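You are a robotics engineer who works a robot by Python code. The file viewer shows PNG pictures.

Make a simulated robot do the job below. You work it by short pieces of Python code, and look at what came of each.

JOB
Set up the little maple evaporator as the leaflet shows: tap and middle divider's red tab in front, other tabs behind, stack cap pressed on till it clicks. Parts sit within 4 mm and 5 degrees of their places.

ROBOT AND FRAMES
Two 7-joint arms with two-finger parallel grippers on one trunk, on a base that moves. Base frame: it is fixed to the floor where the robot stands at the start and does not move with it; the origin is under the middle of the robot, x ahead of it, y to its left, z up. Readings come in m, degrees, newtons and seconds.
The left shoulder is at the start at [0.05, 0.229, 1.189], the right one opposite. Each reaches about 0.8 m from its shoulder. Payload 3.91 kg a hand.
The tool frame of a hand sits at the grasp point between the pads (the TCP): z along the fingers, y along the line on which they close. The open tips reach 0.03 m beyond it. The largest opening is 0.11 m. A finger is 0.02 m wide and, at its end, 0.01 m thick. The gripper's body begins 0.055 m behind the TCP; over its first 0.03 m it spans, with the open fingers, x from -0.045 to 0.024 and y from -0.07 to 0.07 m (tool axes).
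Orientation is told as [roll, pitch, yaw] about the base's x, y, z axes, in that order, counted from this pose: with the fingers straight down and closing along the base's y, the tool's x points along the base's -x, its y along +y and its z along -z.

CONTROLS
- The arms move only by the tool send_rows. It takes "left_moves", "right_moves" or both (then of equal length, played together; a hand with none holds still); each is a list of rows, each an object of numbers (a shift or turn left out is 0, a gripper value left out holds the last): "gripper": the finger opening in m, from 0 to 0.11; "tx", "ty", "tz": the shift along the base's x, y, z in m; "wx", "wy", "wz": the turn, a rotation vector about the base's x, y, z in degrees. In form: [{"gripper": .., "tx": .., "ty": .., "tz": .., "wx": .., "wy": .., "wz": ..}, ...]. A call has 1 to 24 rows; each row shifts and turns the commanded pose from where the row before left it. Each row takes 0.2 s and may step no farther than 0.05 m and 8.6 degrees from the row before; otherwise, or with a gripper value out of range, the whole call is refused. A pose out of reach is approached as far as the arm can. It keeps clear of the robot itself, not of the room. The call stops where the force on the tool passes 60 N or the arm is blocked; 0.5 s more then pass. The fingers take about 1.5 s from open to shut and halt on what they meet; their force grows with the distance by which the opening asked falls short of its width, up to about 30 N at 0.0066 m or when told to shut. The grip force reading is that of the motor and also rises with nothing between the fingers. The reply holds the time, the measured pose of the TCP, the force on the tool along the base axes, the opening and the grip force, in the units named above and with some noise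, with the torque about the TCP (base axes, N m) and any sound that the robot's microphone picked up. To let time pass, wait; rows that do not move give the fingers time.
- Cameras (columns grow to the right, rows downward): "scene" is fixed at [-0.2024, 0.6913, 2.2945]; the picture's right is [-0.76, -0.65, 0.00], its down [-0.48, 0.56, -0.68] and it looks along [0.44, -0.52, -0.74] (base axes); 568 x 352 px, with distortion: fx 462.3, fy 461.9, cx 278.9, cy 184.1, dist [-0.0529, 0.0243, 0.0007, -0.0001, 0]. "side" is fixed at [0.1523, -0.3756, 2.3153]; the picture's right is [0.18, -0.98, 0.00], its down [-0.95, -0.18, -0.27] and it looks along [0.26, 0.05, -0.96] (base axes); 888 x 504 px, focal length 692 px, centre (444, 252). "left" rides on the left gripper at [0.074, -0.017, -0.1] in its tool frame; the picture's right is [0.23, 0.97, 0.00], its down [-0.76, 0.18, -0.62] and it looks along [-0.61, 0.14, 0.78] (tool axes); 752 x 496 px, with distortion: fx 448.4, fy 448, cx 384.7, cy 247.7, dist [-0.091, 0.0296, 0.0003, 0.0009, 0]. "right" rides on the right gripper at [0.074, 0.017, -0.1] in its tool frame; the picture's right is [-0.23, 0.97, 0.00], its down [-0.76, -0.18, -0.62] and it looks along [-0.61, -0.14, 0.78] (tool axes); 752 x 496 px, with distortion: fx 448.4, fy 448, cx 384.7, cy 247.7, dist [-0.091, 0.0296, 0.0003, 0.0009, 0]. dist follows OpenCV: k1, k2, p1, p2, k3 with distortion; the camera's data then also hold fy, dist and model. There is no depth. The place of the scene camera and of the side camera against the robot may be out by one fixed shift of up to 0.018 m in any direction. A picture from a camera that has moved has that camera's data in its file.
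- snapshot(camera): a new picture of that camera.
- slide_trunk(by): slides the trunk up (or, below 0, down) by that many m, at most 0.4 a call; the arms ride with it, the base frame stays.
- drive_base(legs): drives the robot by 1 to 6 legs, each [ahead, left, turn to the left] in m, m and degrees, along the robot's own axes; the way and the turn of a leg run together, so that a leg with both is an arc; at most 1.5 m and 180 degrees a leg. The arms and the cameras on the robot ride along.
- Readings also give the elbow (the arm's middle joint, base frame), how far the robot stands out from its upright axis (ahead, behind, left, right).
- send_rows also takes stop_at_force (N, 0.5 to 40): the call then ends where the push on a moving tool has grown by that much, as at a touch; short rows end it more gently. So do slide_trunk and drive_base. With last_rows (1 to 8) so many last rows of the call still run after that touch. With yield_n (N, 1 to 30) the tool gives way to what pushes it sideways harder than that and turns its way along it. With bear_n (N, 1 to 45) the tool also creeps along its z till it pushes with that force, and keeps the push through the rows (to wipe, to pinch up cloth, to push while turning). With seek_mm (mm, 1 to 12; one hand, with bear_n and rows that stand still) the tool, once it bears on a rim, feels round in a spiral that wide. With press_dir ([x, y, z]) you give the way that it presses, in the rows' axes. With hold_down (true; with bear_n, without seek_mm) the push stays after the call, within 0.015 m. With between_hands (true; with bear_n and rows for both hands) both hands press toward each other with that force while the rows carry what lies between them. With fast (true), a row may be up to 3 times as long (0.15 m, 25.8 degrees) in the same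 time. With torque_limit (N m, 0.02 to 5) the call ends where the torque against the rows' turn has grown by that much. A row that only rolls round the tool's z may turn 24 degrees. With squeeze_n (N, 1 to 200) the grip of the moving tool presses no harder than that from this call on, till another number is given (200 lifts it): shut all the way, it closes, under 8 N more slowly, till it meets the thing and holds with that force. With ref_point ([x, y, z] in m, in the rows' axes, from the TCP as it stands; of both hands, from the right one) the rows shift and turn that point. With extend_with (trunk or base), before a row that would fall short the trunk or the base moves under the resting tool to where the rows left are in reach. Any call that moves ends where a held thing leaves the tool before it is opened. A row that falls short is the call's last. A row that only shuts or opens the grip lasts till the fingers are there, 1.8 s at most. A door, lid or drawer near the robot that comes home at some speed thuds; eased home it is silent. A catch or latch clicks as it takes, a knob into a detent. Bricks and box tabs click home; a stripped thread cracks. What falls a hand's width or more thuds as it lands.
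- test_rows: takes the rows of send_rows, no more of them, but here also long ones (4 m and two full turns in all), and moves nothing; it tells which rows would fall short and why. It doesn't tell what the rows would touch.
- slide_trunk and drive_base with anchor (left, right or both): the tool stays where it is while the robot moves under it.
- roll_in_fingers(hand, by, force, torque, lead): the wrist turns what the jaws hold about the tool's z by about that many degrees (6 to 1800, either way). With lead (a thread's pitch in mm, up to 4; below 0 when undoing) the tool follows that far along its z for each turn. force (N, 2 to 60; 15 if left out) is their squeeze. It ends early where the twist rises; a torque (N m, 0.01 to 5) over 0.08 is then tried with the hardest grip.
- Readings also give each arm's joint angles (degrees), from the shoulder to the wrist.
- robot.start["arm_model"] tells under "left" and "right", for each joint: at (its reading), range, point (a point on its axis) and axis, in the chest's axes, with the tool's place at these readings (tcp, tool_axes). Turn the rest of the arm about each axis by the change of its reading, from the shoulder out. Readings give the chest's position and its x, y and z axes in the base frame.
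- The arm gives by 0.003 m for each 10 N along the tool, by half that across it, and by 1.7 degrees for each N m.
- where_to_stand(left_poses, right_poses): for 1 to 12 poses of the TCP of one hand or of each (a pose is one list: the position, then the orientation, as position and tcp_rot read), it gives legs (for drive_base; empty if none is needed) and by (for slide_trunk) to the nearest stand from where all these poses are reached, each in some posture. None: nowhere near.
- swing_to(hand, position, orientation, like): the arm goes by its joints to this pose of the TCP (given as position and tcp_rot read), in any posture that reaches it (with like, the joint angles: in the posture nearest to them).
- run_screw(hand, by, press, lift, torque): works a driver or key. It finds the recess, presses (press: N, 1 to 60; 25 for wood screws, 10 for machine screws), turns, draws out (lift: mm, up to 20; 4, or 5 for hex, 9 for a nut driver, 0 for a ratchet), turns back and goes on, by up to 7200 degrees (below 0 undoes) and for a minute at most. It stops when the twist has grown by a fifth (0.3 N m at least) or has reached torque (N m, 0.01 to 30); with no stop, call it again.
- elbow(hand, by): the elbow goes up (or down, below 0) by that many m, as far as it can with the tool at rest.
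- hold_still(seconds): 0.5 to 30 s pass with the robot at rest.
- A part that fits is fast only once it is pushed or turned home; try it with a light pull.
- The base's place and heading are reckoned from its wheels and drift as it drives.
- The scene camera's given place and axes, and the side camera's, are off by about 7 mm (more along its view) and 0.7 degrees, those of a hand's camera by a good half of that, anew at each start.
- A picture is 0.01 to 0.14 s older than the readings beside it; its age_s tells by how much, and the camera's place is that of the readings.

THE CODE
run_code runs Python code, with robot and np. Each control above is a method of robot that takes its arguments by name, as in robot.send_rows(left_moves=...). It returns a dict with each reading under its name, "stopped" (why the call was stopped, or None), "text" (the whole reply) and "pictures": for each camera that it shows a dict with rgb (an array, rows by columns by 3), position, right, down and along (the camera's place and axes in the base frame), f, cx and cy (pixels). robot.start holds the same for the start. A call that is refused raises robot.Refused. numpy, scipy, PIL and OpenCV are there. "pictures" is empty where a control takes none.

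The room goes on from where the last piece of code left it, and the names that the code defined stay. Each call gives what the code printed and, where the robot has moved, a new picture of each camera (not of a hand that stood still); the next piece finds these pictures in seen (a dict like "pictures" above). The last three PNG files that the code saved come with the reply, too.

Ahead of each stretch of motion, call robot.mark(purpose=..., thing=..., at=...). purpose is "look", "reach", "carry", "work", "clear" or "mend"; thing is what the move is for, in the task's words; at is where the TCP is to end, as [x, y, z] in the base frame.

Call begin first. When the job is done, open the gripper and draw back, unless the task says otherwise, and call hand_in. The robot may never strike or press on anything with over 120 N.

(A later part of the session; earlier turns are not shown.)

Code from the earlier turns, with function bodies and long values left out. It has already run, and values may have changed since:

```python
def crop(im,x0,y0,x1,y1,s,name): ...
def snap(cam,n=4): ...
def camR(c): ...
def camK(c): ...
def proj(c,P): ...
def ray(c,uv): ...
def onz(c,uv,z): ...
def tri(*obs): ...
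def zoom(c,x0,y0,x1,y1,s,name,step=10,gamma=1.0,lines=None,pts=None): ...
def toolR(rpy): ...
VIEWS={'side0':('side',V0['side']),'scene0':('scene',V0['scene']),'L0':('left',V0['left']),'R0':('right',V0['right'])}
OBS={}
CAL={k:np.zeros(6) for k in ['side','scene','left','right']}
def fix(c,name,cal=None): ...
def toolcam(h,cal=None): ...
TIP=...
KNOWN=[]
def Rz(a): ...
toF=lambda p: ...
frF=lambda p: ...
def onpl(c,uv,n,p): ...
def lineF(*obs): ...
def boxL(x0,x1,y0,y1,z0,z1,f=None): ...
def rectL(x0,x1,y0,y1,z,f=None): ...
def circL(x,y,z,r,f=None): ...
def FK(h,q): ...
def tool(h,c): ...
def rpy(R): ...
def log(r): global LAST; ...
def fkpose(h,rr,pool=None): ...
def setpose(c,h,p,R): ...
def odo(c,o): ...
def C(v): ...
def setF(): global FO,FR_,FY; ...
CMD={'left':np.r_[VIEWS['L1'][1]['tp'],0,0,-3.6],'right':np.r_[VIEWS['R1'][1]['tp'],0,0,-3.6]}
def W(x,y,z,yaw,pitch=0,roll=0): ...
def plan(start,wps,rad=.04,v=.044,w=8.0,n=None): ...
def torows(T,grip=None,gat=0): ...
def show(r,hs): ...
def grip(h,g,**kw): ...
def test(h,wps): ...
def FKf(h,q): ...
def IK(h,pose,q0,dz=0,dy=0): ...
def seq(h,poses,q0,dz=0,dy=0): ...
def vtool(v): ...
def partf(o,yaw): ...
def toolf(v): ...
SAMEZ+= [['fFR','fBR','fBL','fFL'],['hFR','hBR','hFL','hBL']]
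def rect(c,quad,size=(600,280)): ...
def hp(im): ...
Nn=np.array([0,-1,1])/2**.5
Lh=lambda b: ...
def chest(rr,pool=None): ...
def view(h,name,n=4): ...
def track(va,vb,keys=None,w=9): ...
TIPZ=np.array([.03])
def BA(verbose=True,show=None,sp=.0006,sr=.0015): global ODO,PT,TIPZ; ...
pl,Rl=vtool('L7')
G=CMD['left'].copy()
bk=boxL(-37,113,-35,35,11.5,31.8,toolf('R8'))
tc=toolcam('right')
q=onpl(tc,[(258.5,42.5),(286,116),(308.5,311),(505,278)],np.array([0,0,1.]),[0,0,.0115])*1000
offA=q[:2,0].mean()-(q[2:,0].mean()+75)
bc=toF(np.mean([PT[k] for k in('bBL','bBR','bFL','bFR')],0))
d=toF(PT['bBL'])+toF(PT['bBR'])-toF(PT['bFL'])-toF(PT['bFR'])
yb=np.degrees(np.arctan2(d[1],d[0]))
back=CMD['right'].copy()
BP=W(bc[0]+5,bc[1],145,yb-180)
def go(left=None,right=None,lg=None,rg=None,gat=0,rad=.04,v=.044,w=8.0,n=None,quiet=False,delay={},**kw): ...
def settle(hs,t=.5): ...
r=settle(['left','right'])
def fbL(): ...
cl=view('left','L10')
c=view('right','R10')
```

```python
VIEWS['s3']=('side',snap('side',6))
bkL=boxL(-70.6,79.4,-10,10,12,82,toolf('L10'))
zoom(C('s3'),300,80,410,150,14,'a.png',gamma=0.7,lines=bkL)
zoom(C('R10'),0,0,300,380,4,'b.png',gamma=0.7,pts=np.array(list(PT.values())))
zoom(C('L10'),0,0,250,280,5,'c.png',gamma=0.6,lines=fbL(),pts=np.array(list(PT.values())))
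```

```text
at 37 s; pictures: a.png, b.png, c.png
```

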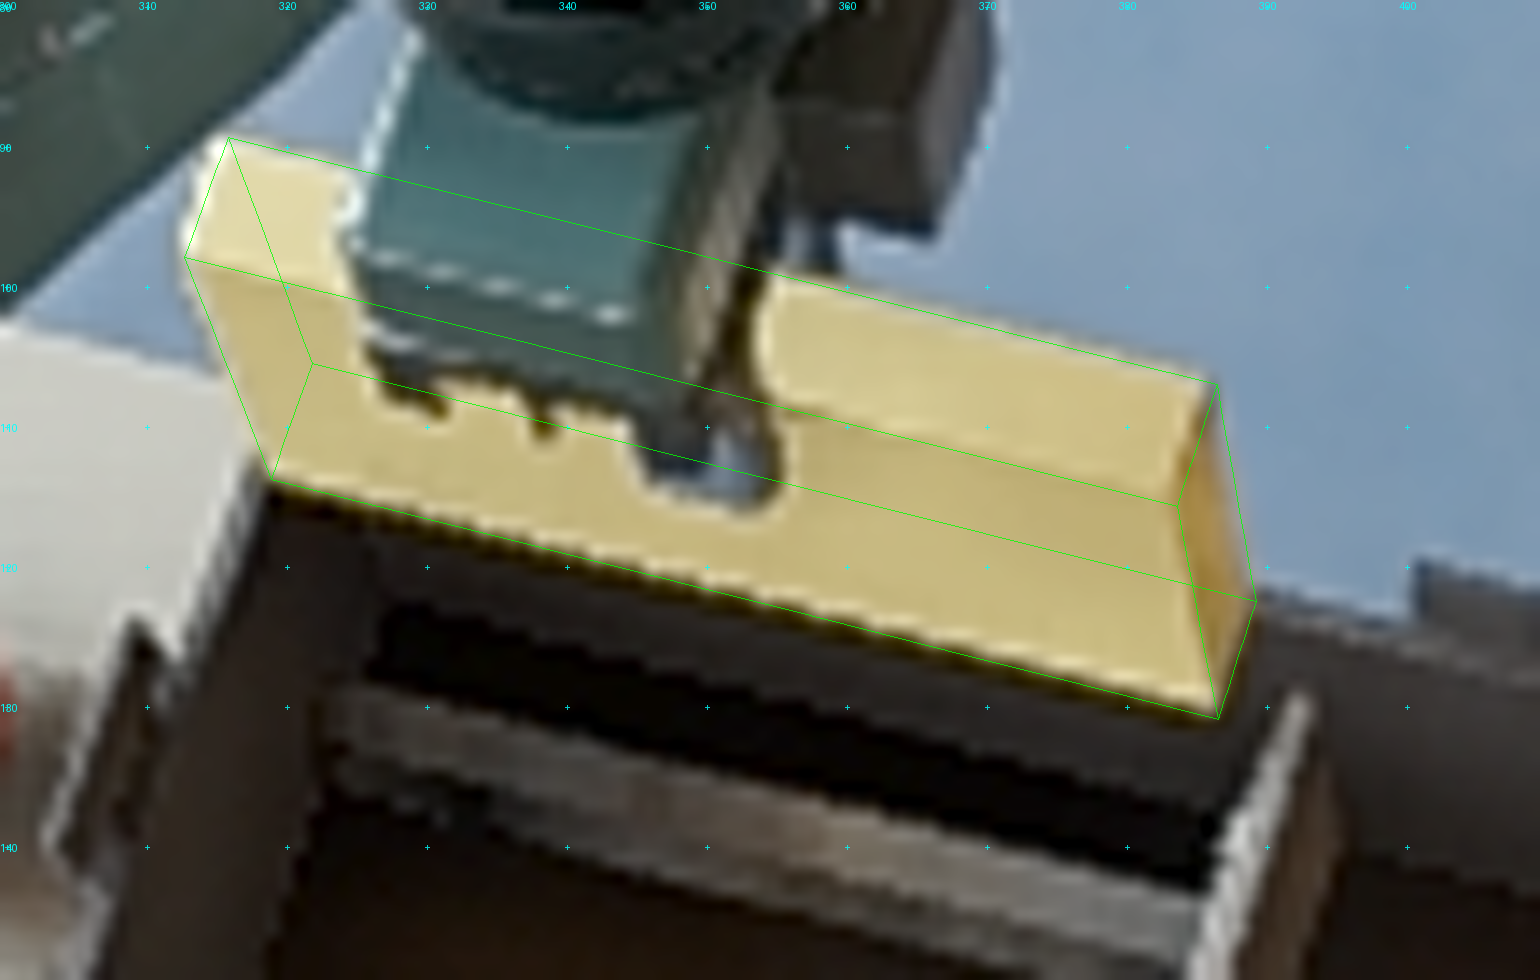

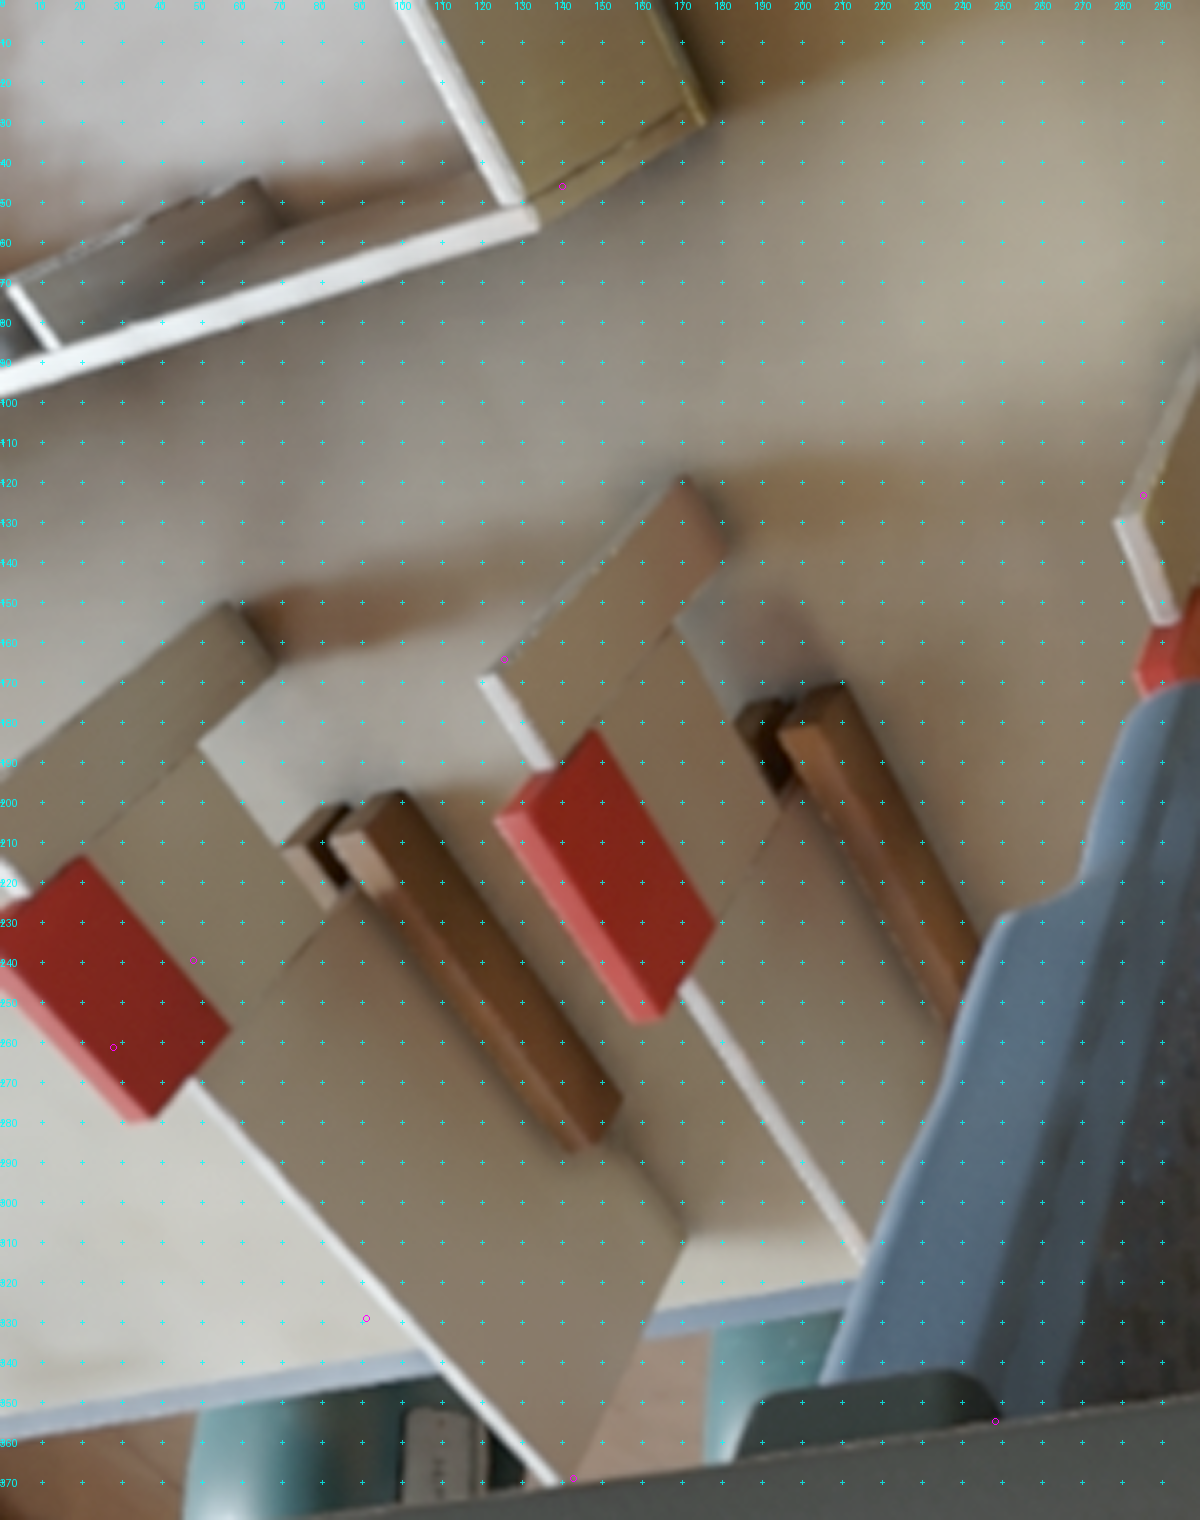

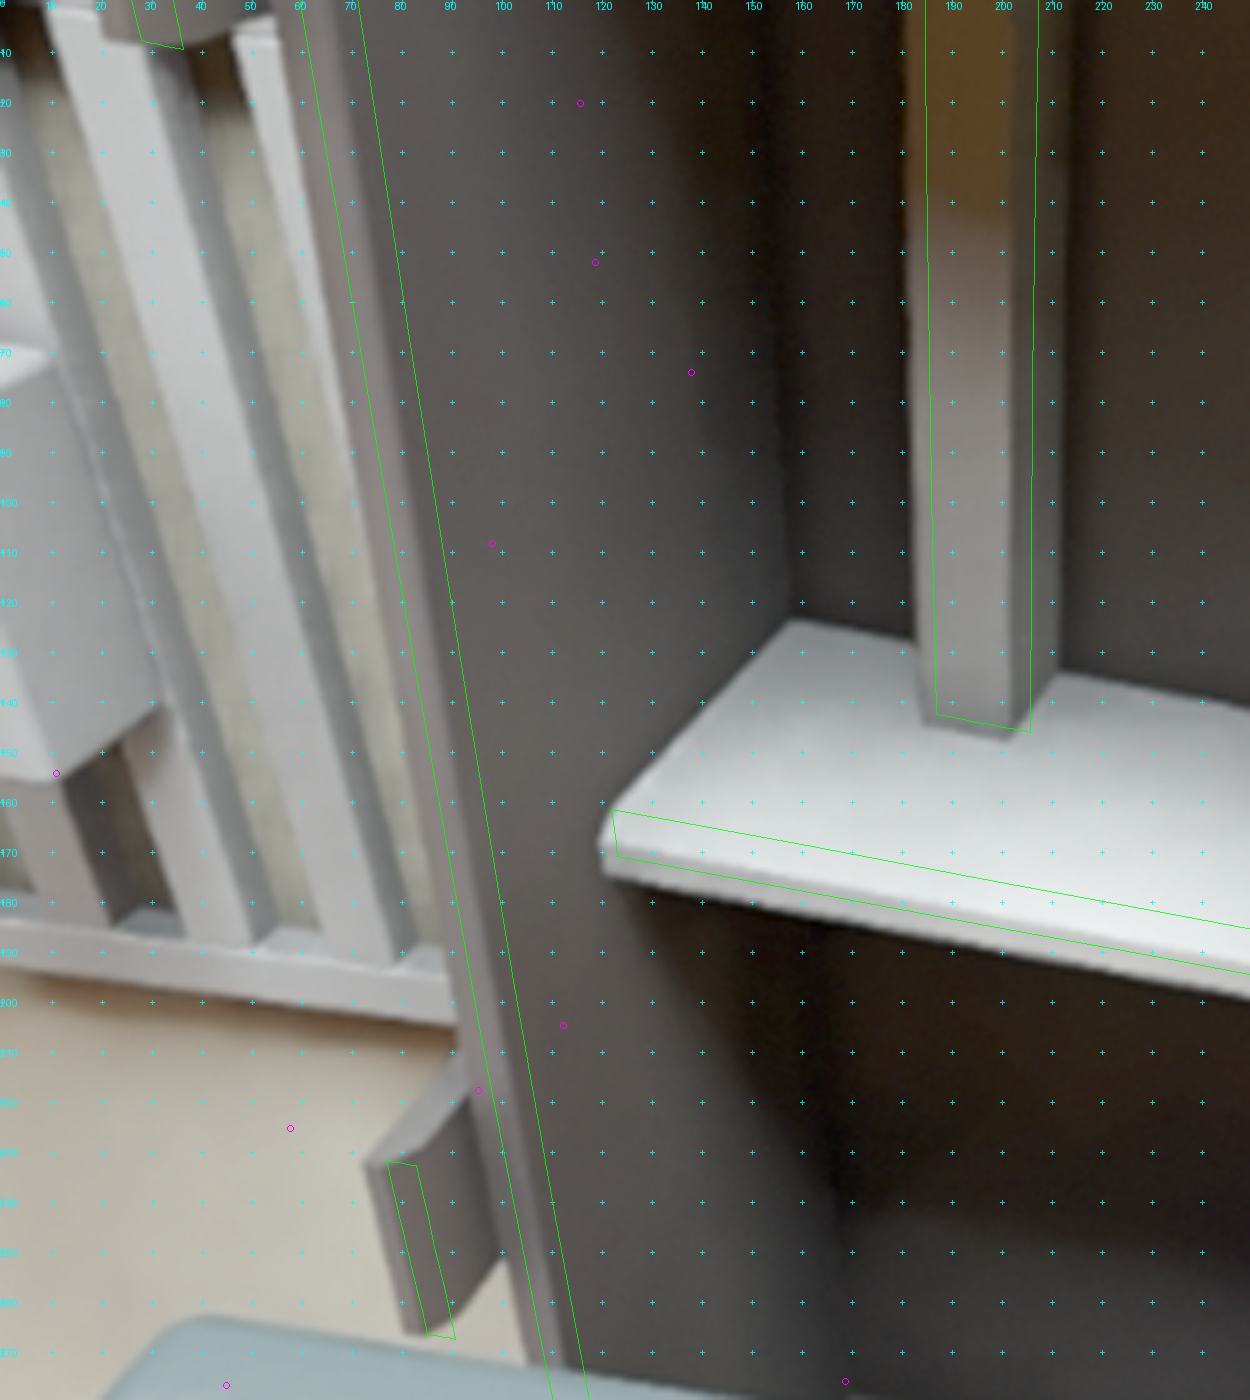

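```python
OBS['R10']=dict(bFL=(393,275),bFR=(430,269.3),tabFR=(569.7,266.5),d3B=(280.7,128.7),d2B=(121,168),pFR=(134.7,56.7))
TIP['right']+=[([.01,.0431,.03],(514,125.3)),([.01,-.0431,.03],(244.5,182)),([.01,.0201,.03],(440,140.3)),([.01,-.0201,.03],(310,167.5))]
OBS['R4']=dict(fFR=(309.5,313),fBR=(507.5,279.7))
OBS['L10']=dict(hBR=(10.5,156),brF=(119.3,167.5),brF2=(120,174.5))
OBS['L1'].update(brF=(360.7,114.5),brF2=(353,112.7))
OBS['L1'].pop('brF');OBS['L1'].pop('brF2')
BA(show=['matFL','fbFL','fbFR','bFL','bFR','bBL','d3B','pFR','pFL','col'],sp=.001,sr=.002)
def lineX(*obs):
    A=[];b=[]
    for c,uvs in obs:
        o=toF(c['position'])
        for v in ray(c,uvs)@FR_:
            n=np.array([v[2],-v[1]]); n/=np.linalg.norm(n); A.append(n); b.append(n@o[[1,2]])
    return np.linalg.lstsq(np.array(A),np.array(b),rcond=None)[0]
cl=C('L10'); print(toF(vtool('L10')[0]),toF(vtool('R10')[0]))
print('bridge near top edge',lineX((cl,[(119.3,167.5),(291,201)]),(C('L1'),[(360.7,114.5),(333.7,228)])),lineX((cl,[(120,174.5),(290,207)]),(C('L1'),[(353,112.7),(326.5,227)])))
onF=lambda c,uv,z:toF(onz(c,uv,FO[2]+z/1000))
print('foot',onF(cl,[(157.5,123),(316,155)],20),'rail end',onF(cl,[(184,144.5),(202,147.7),(347.7,0),(370,0),(342.5,134),(324,133)],41))
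print('wall',onF(cl,[(55,0),(66,0),(105,272),(112.5,273)],99.4))
print('L1 wall',onF(C('L1'),[(530,157.3),(536,154),(471,271.5),(473.5,275.7)],99.4),onF(C('L1'),[(344,186),(342,195),(473.5,215),(471,223)],41))
```

```text
side0 rms 0.3 {'fbFR': (-1.0, -0.1)} [0.]
L0 rms 0.27 {} [-0.2  0.3 -0.7  0.  -0.6  0.1]
R0 rms 0.29 {} [ 0.3 -0.1  0.3 -0.   0.7 -0.2]
scene0 rms 0.33 {'gFR': (1.1, -0.5)} [0.]
L1 rms 0.14 {} [-0.3 -0.3  0.5  0.4 -0.6 -0.5]
R1 rms 0.24 {} [ 0.4 -0.2  0.2  0.3 -0.1  0.2]
L2 rms 0.21 {} [-0.2  0.9 -1.  -0.2 -0.4 -0.3]
L3 rms 0.36 {} [-0.2 -1.1  0.3 -1.8  0.6  0.4]
L4 rms 0.32 {} [ 0.7 -1.2  0.4  3.   2.4  0.7]
R3 rms 0.16 {} [ 0.8  0.3 -0.6 -0.2  0.6  0.7]
R10 rms 0.13 {} [ 1.2 -0.8 -0.4  0.9  0.7 -0.3]
R4 rms 0.17 {} [-0.3 -0.3 -1.2  0.1 -0.2 -0.3]
L10 rms 0.02 {} [-0.1 -0.1 -0.1  0.2 -0.3  0.1]
left tips [[0.5, -0.3], [-0.5, 2.2], [0.8, -1.1], [-1.0, 1.2], [2.1, -0.3], [-0.3, -0.6], [-1.5, 0.8]]
right tips [[0.0, -0.3], [0.2, 1.0], [-0.6, -0.9], [-0.4, 1.3], [-0.7, 0.3], [0.4, -0.3], [-2.4, 0.5], [1.8, -0.4]]
side [ 3.0837 13.4416  0.7358] [-0.0241 -0.2091 -0.0955]
scene [6.8024 4.855  6.077 ] [ 0.081   0.5818 -0.1354]
left [-1.0326  3.8842  0.9219] [0.0081 0.4892 0.2103]
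right [0.8617 1.2166 2.6157] [ 0.0171  0.2713 -0.1037]
odo [ 0.0011 -0.0002  0.001 ] F [ 0.6901 -0.1315  0.8704] -5.02072923346547 tipz [0.0277] 0.0014050177322600134
matFL [0.4678 0.1908 0.8704] [-249.6  301.6    0. ] [1.2 1.2 1.7]
fbFL [0.629  0.0244 0.9696] [-74.5 150.   99.2] [1.  0.8 1.6]
fbFR [ 0.6027 -0.2744  0.9694] [ -74.6 -150.    99. ] [0.6 0.6 1.5]
bFL [ 0.4712 -0.6251  0.9406] [-174.8 -510.8   70.2] [0.7 0.8 1.5]
bFR [ 0.4691 -0.6439  0.9406] [-175.3 -529.8   70.2] [0.8 0.8 1.5]
bBL [ 0.62   -0.6386  0.9406] [ -25.4 -511.3   70.2] [1.  1.  1.5]
d3B [ 0.5582 -0.6015  0.9304] [ -90.3 -479.8   60. ] [0.7 0.8 1.5]
pFR [ 0.6047 -0.5531  0.92  ] [ -48.1 -427.5   49.7] [0.7 0.7 1.5]
pFL [ 0.6254 -0.3287  0.9196] [ -47.2 -202.1   49.2] [0.6 0.6 1.6]
col [ 0.6804 -0.245   0.9958] [   0.2 -113.9  125.4] [1.4 0.8 2.6]
[ 59.0346  65.3551 188.0239] [ -94.9704 -523.495   142.8708]
bridge near top edge [-6.3323 79.4787] [-13.3478  75.539 ]
foot [[-71.6555  -6.7285  20.    ]
 [ 31.725   -7.133   20.    ]] rail end [[-47.4405  -6.5649  41.    ]
 [-36.5016  -6.376   41.    ]
 [ 35.0133  93.461   41.    ]
 [ 45.9023  96.004   41.    ]
 [ 45.8114  21.2393  41.    ]
 [ 35.0036  19.4068  41.    ]]
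wall [[-75.8074  79.6486  99.4   ]
 [-71.4732  80.5387  99.4   ]
 [-75.9969 -66.5764  99.4   ]
 [-71.6153 -66.3348  99.4   ]]
L1 wall [[-70.1618 146.1723  99.4   ]
 [-74.5427 149.9504  99.4   ]
 [ 69.5606 144.8177  99.4   ]
 [ 74.5525 149.6936  99.4   ]] [[ 35.0723  -3.6951  41.    ]
 [ 46.6447  -3.5251  41.    ]
 [ 35.6494 144.4496  41.    ]
 [ 46.6881 145.7787  41.    ]]
at 37 s; pictures: none, as the robot has not moved
```

```python
def rel(h,x=0,y=0,z=0,yaw=0,base=None):
    g=(CMD[h] if base is None else base).copy(); g[:3]+=FR_@np.array([x,y,z])/1000; g[5]+=yaw; return g
r=go(left=[rel('left',-1,-.4,-5,-.2),rel('left',-1,-.4,-55.5,-.2)],v=.012,rad=.002,stop_at_force=5)
cl=view('left','L11'); VIEWS['s4']=('side',snap('side',6))
zoom(C('s4'),300,90,410,160,12,'a.png',gamma=0.7,lines=boxL(-70.6,79.4,-10,10,12,82,toolf('L11'))[:1])
zoom(cl,50,0,650,330,2.5,'b.png',gamma=0.55,lines=fbL(),step=20)
```

```text
left F [ 56.6  65.5 134.6] cmd [ 58.3  65.4 135.2] fk [ 58.1  65.3 135.3] rot [0.0, -0.1, -95.3] [  0.    0.  -95.1] 
  force [0.0, -0.3, -3.4] M [-0.02, -0.01, 0.0] gap 0.0197 26.7 
  q [90.6, 0.6, -89.5, 35.3, 90.0, -90.7, -57.0] elbow [0.5038, 0.0974, 1.1908]
t 39.4 trunk [-0.409, 0.094] stopped None ["left joints allow a turn about the tool's z of: [110.0, -230.0]", 'stops so far: 1']
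L11 read [ 56.6  65.5 134.6] cam [ 56.4  65.5 134.6] fk [ 58.1  65.3 135.3] rpy [  0.   -0.1 -95.3] [ -0.13  -0.14 -95.42] [  0.03  -0.1  -95.31]
at 39 s; pictures: scene, left, side, a.png, b.png
```

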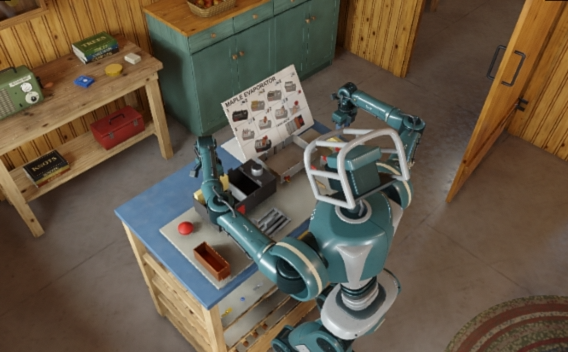

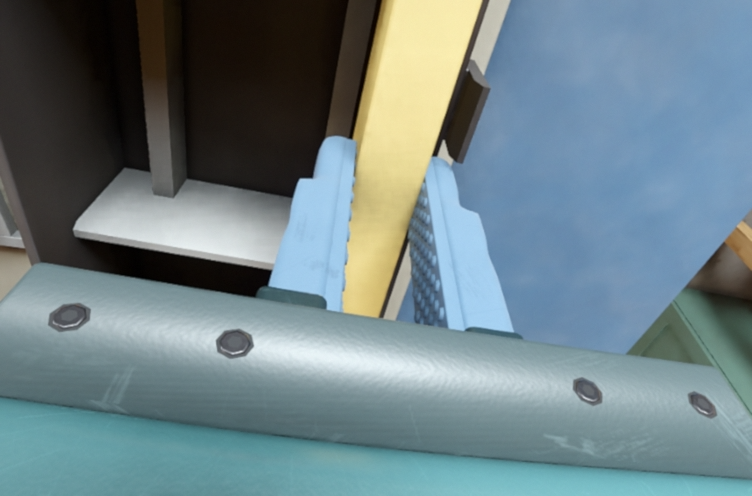

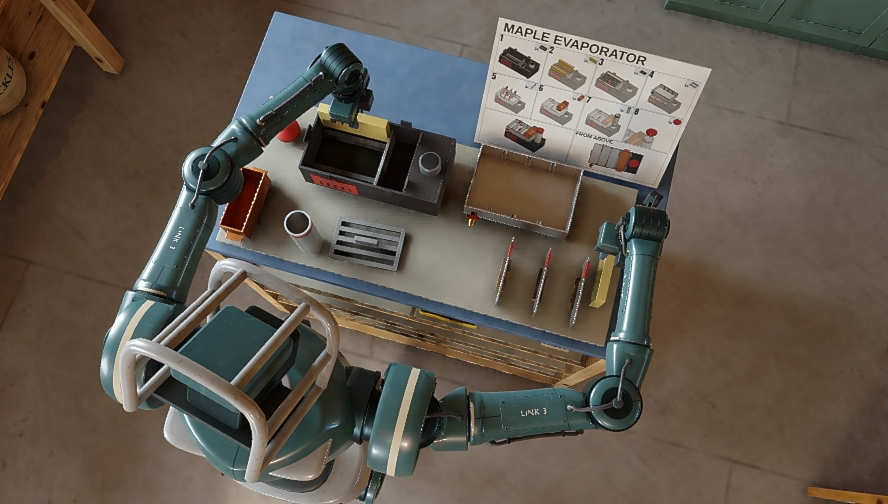

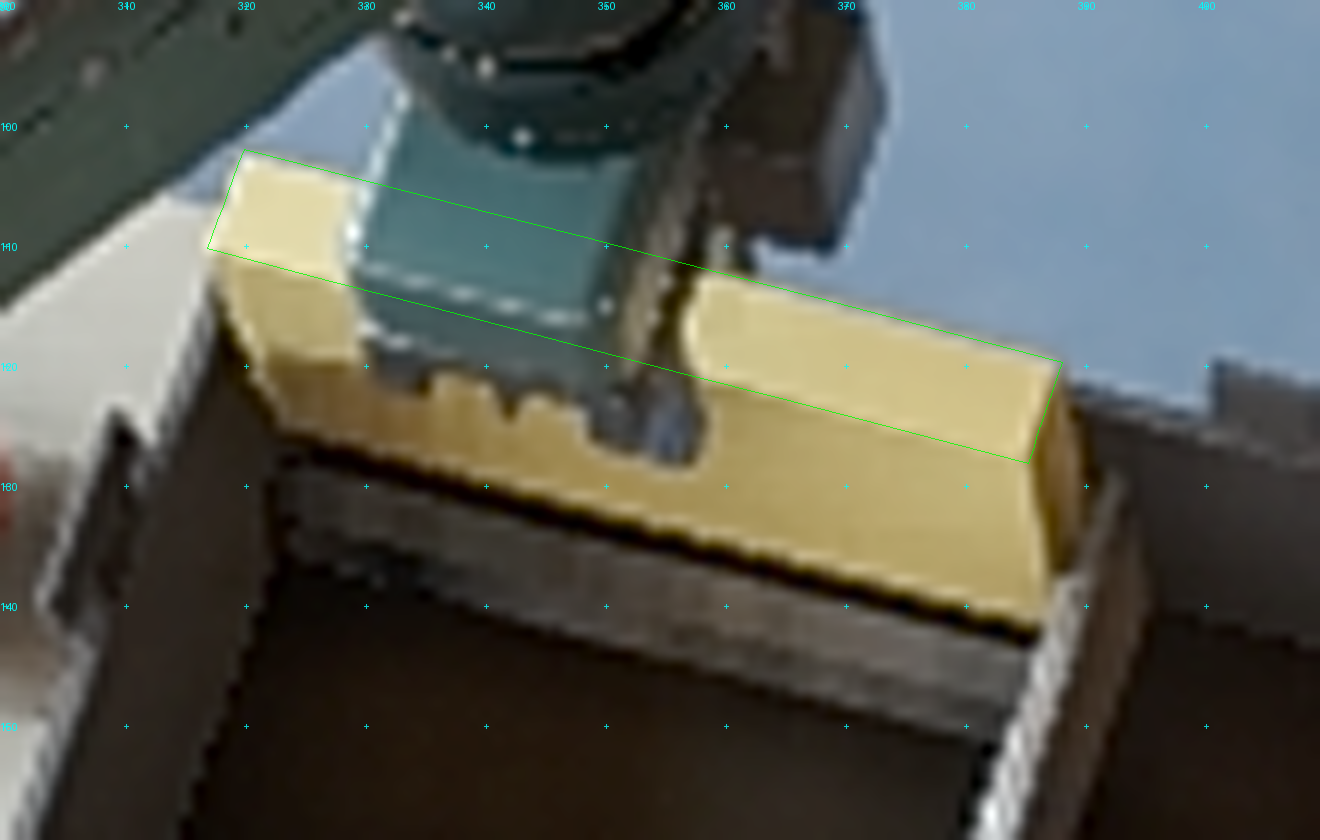

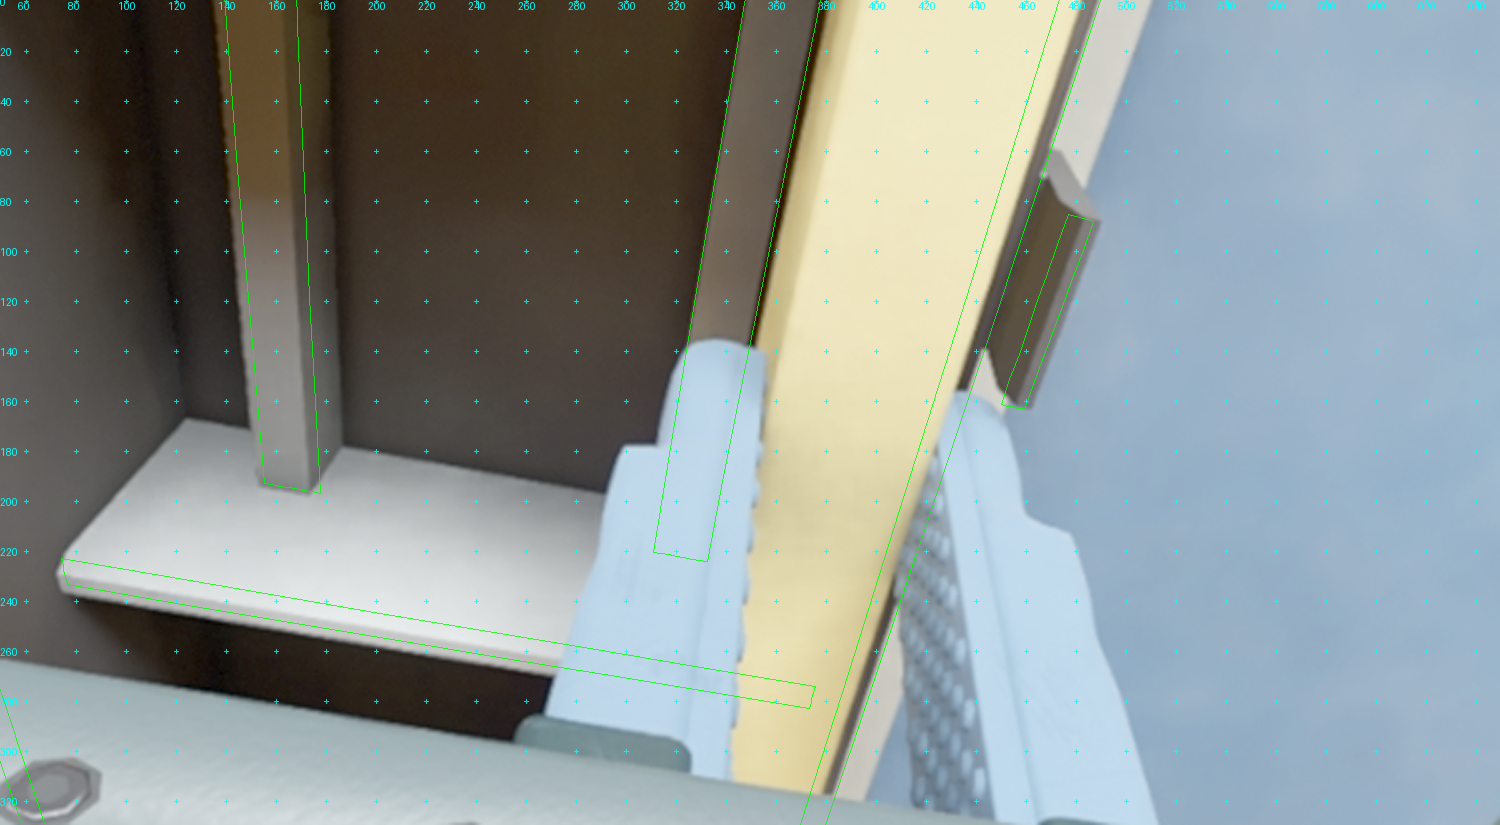

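```python
r=go(left=[rel('left',1,0,-4,.1)],v=.004,stop_at_force=4)
r=robot.send_rows(left_moves=[{'gripper':.018},{'gripper':.0225},{},{}]); log(r); show(r,['left'])
cl=view('left','L12'); VIEWS['s4']=('side',snap('side',6))
bA=rectL(48.6,68.6,-5.4,144.6,90)
zoom(C('s4'),300,90,410,160,12,'a.png',gamma=0.7,lines=bA)
zoom(cl,50,0,650,330,2.5,'b.png',gamma=0.55,lines=fbL()+bA,step=20)
```

```text
left F [ 58.8  64.3 131.4] cmd [ 59.3  65.4 131.2] fk [ 59.5  64.9 132.3] rot [0.0, 0.0, -95.3] [  0.   0. -95.] 
  force [-0.6, 1.1, -0.5] M [0.03, 0.04, 0.01] gap 0.0197 26.4 
  q [90.3, 0.1, -89.5, 34.3, 89.8, -90.4, -57.5] elbow [0.5065, 0.0969, 1.1926]
t 40.4 trunk [-0.409, 0.094] stopped None ["left joints allow a turn about the tool's z of: [110.0, -230.0]", 'stops so far: 1']
left F [ 58.8  64.2 131.3] cmd [ 59.3  65.4 131.2] fk [ 59.7  65.4 132.3] rot [0.1, -0.1, -94.7] [  0.   0. -95.] 
  force [0.4, 0.5, 1.9] M [0.03, -0.02, 0.02] gap 0.0227 0.8 
  q [90.3, 0.3, -89.5, 34.7, 89.6, -90.3, -56.8] elbow [0.5048, 0.0966, 1.1878]
t 41.4 trunk [-0.409, 0.094] stopped None ['left_mean force: [-0.08, 0.43, 0.98]', 'right_mean force: [0.07, -0.06, 0.11]', "left joints allow a turn about the tool's z of: [110.0, -230.0]", 'stops so far: 1']
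L12 read [ 58.8  64.2 131.3] cam [ 57.8  64.2 132.1] fk [ 59.7  65.4 132.3] rpy [  0.1  -0.1 -94.7] [  0.15  -0.05 -94.78] [  0.28   0.   -94.81]
at 41 s; pictures: scene, left, side, a.png, b.png
```

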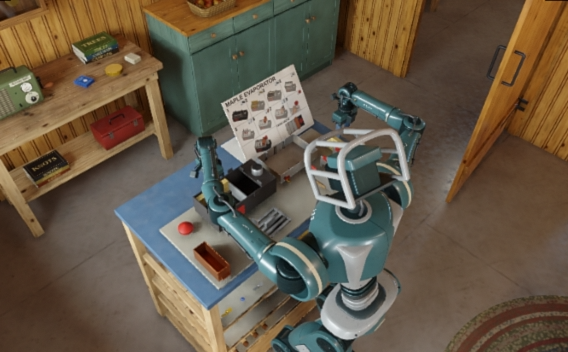

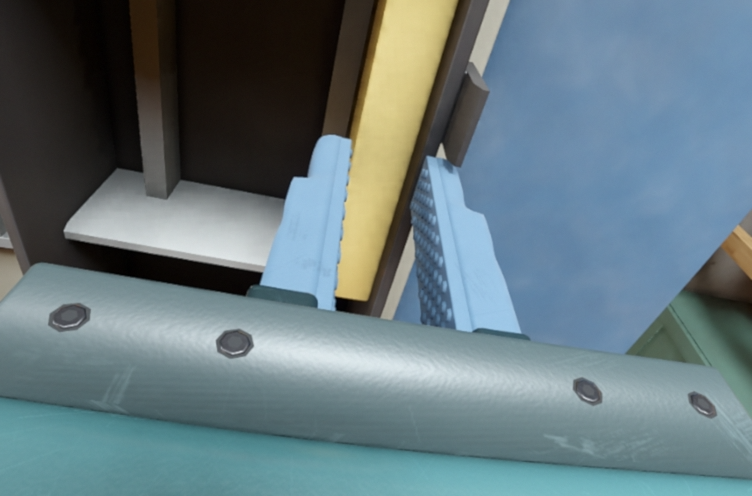

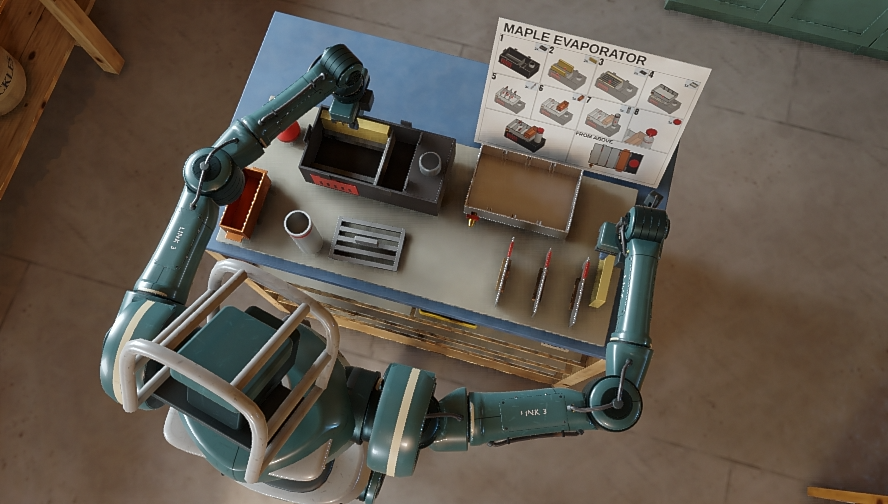

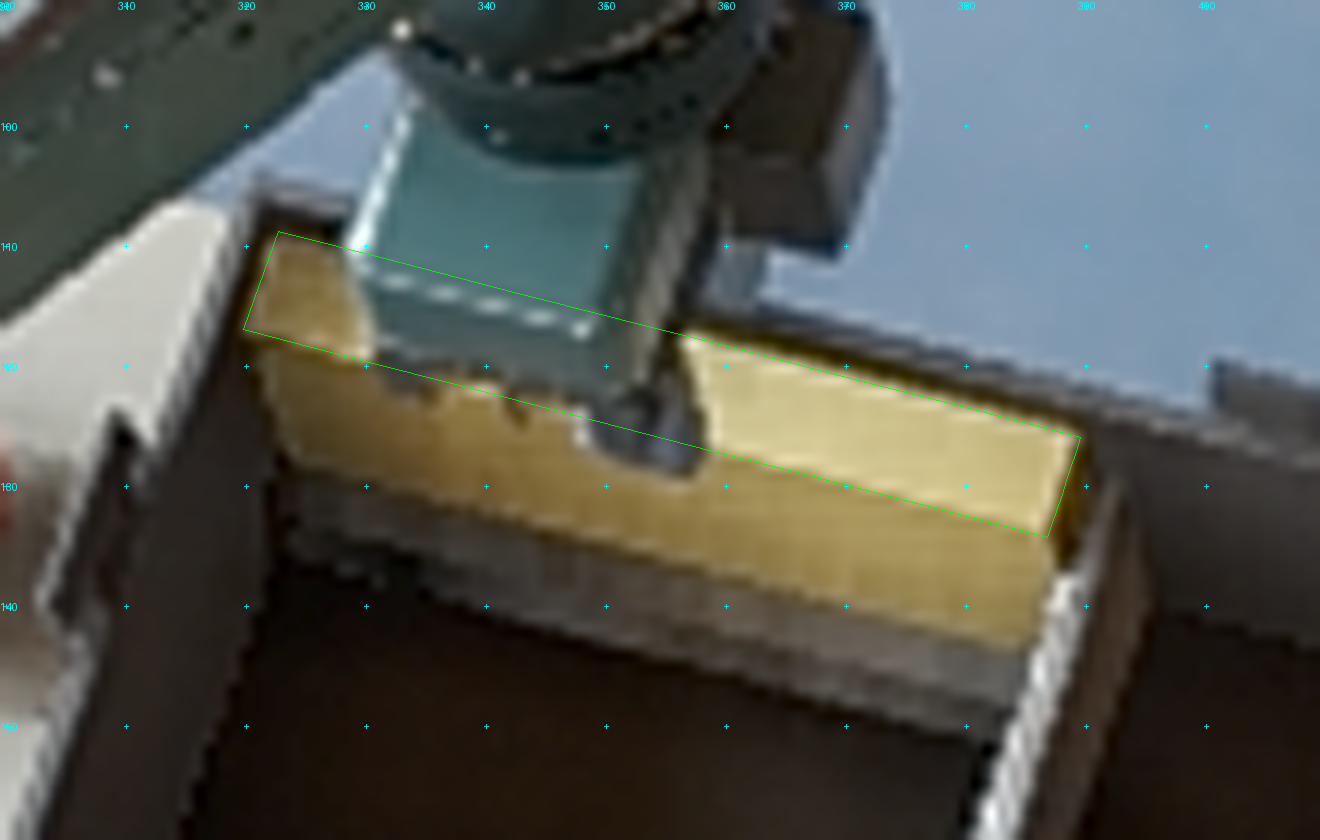

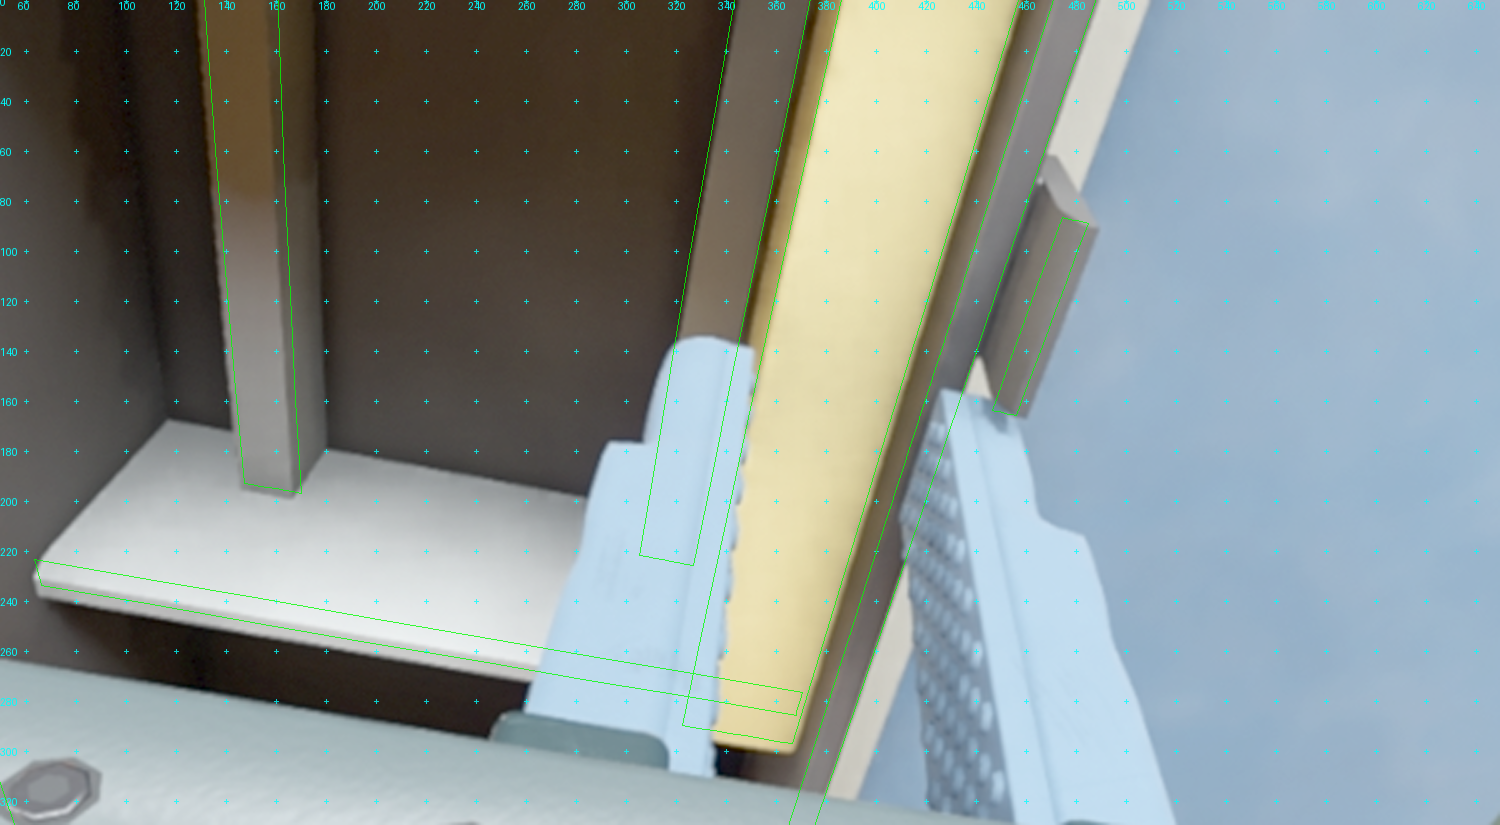

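```python
zoom(C('side1'),205,155,335,260,11,'a.png',gamma=0.8)
zoom(C('L1'),510,0,752,170,6,'b.png',gamma=0.8)
```

```text
at 41 s; pictures: a.png, b.png
```

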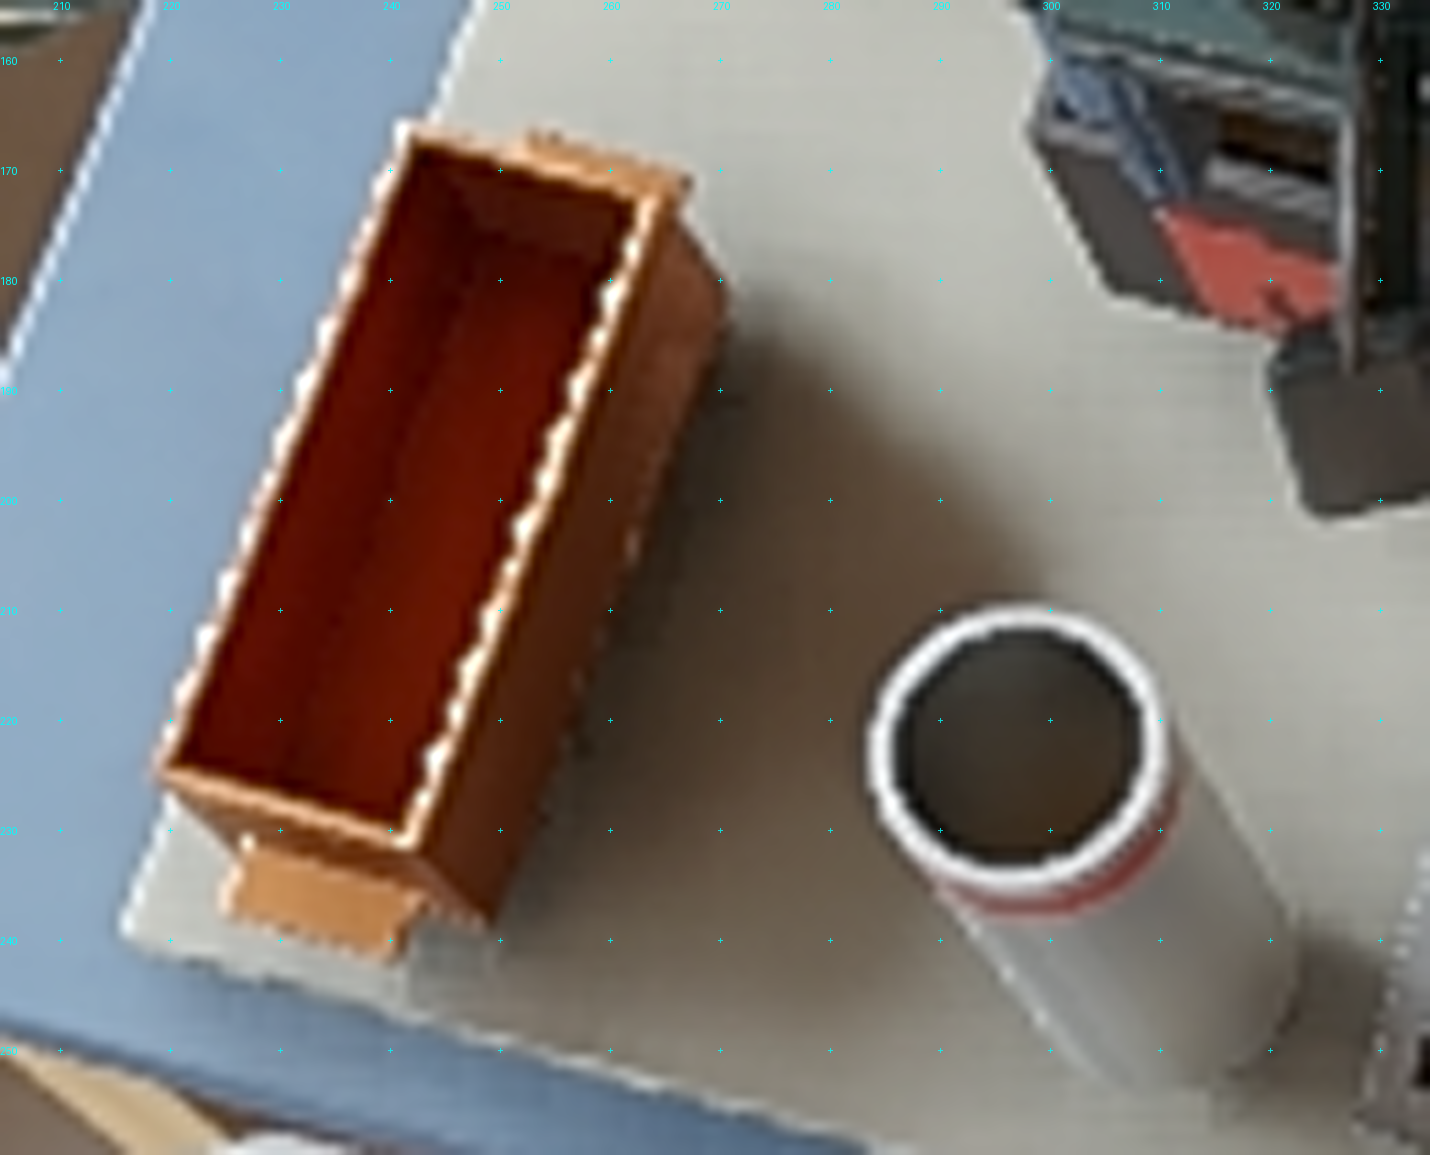

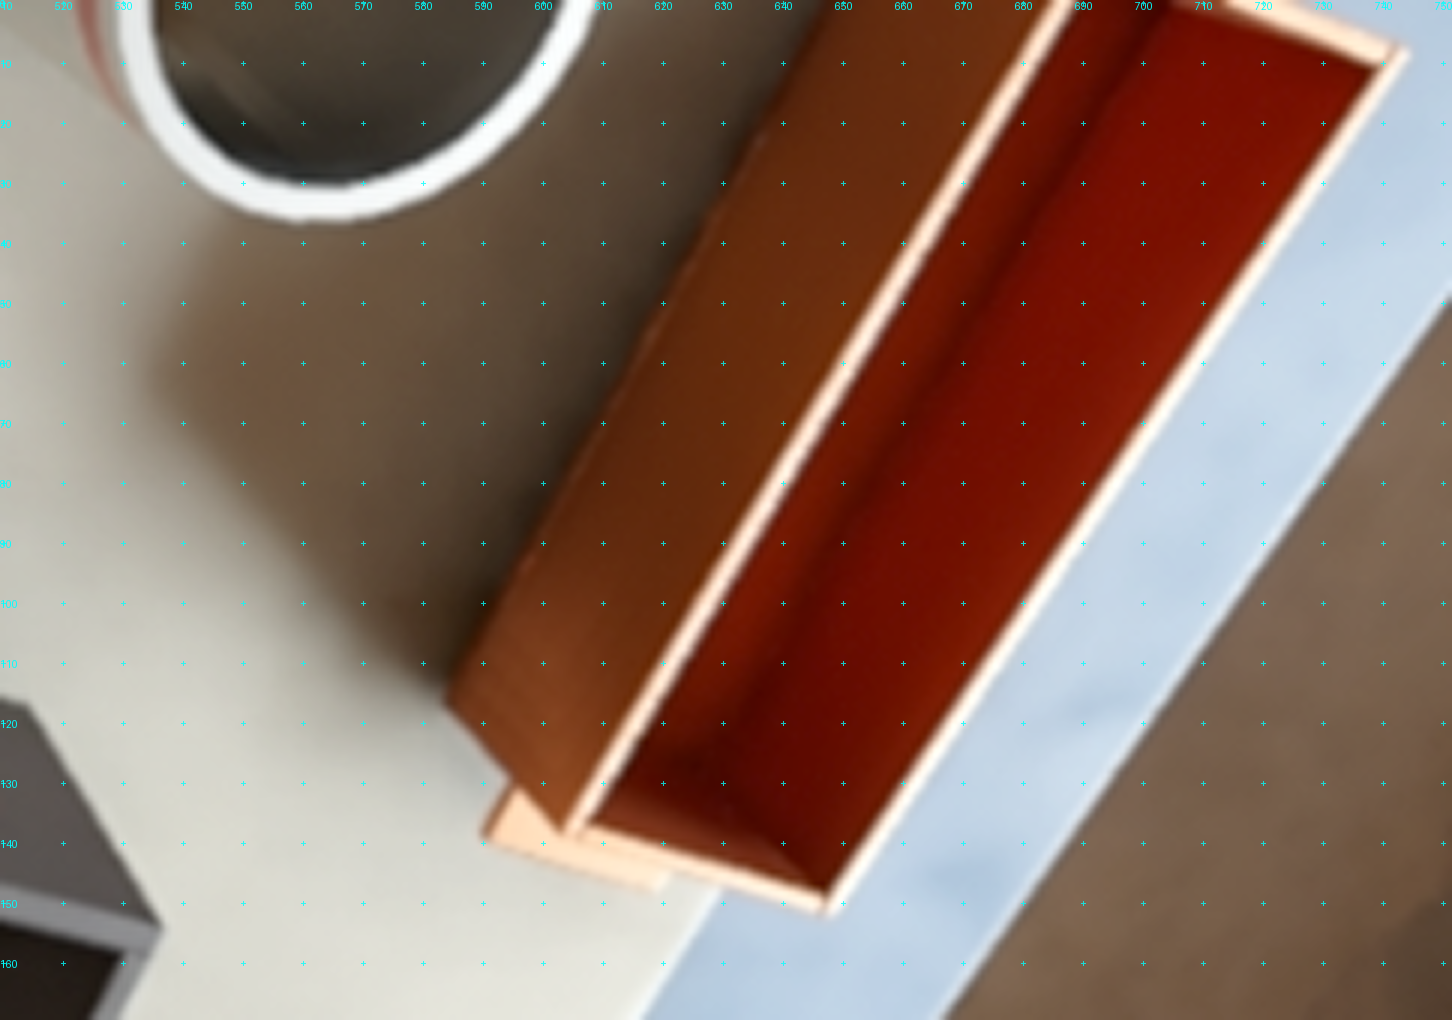

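```python
OBS['side0'].update(cBL=(240.5,165.3),cBR=(264.5,171.7),cFR=(242,232),cFL=(217.7,225),lFL=(224.3,237.5),lFR=(240.3,242),cFRb=(249.5,239),cBRb=(271.3,181),lBR=(267.5,170.5))
OBS['L0'].update(cFR=(498.5,118),cFL=(548,135.7),cBL=(483,244),cBR=(440.3,231.3),lFR=(506.3,94),lFL=(538,105.5),cFRb=(488.3,98),cBRb=(436,205))
OBS['L1'].update(cFL=(744.7,7.7),cBL=(648.3,152.7),cBR=(602.7,139.3),cBRb=(583,116.5),lBR=(590,139.7))
SAMEZ+=[['cBL','cBR','cFR','cFL'],['lFL','lFR','lBR']]; SAMEZ[0]+=['cFRb','cBRb']
KNOWN[:]=[('matFL',[0,0,1],.8718,.0008),('fbBL',[0,0,1],.9718,.0008)]
BA(verbose=False,sp=.001,sr=.002); print(FO,FY,TIPZ,CAL)
for k in ['cBL','cBR','cFR','cFL','lFL','lFR','lBR','cFRb','cBRb','bFL','bFR','bBL','bBR','fbFL','gBL','gBR','gFR','gFL','hFR','hBR','hFL','hBL']: print(k,toF(PT[k]).round(1))
cp=toF(np.mean([PT[k] for k in('cBL','cBR','cFR','cFL')],0)); d=toF(PT['cBL'])+toF(PT['cBR'])-toF(PT['cFL'])-toF(PT['cFR']); yc=np.degrees(np.arctan2(d[1],d[0])); print(cp,yc)
bc=toF(np.mean([PT[k] for k in('bBL','bBR','bFL','bFR')],0)); print(bc, onF(C('R10'),[(314,0),(393,275),(371,0),(430,269.3)],70.2),toF(vtool('R10')[0]))
```

```text
[ 0.69   -0.1314  0.8708] -5.000259521204129 [0.0274] {'side': array([ 0.003 ,  0.0135,  0.0005, -0.0003, -0.0036, -0.0015]), 'scene': array([ 0.0068,  0.0048,  0.0059,  0.0015,  0.0101, -0.0023]), 'left': array([-0.0011,  0.004 ,  0.0007, -0.0002,  0.009 ,  0.0037]), 'right': array([ 0.0009,  0.0013,  0.0024,  0.0001,  0.0047, -0.0018])}
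cBL [-90.3 281.8  57.4]
cBR [-91.  227.9  57.5]
cFR [-230.5  229.3   56.7]
cFL [-230.2  282.8   57.4]
lFL [-247.2  270.7   30.6]
lFR [-246.6  236.3   28.3]
lBR [-79.  231.2  32.8]
cFRb [-229.8  230.7   -0.1]
cBRb [-90.1 229.6  -0.1]
bFL [-174.9 -510.8   70.1]
bFR [-175.4 -529.8   70. ]
bBL [ -25.4 -511.4   70. ]
bBR [ -25.4 -531.    70. ]
fbFL [-74.5 150.   99.3]
gBL [-128.2   58.2    5.9]
gBR [-117.6  -91.9    5.9]
gFR [-213.6  -98.6    5.7]
gFL [-223.6   51.2    5.7]
hFR [-174.   -44.7   33. ]
hBR [-165.   -43.8   33.1]
hFL [-177.     3.    33.5]
hBL [-168.2    4.1   33.6]
[-160.5251  255.4216   57.2245] -0.4895915458424565
[-100.3    -520.7619   70.0145] [[ -44.2309 -511.5053   70.2   ]
 [-174.7569 -510.7128   70.2   ]
 [ -48.868  -530.6973   70.2   ]
 [-175.2538 -529.833    70.2   ]] [ -95.0549 -523.5151  142.4585]
at 41 s; pictures: none, as the robot has not moved
```

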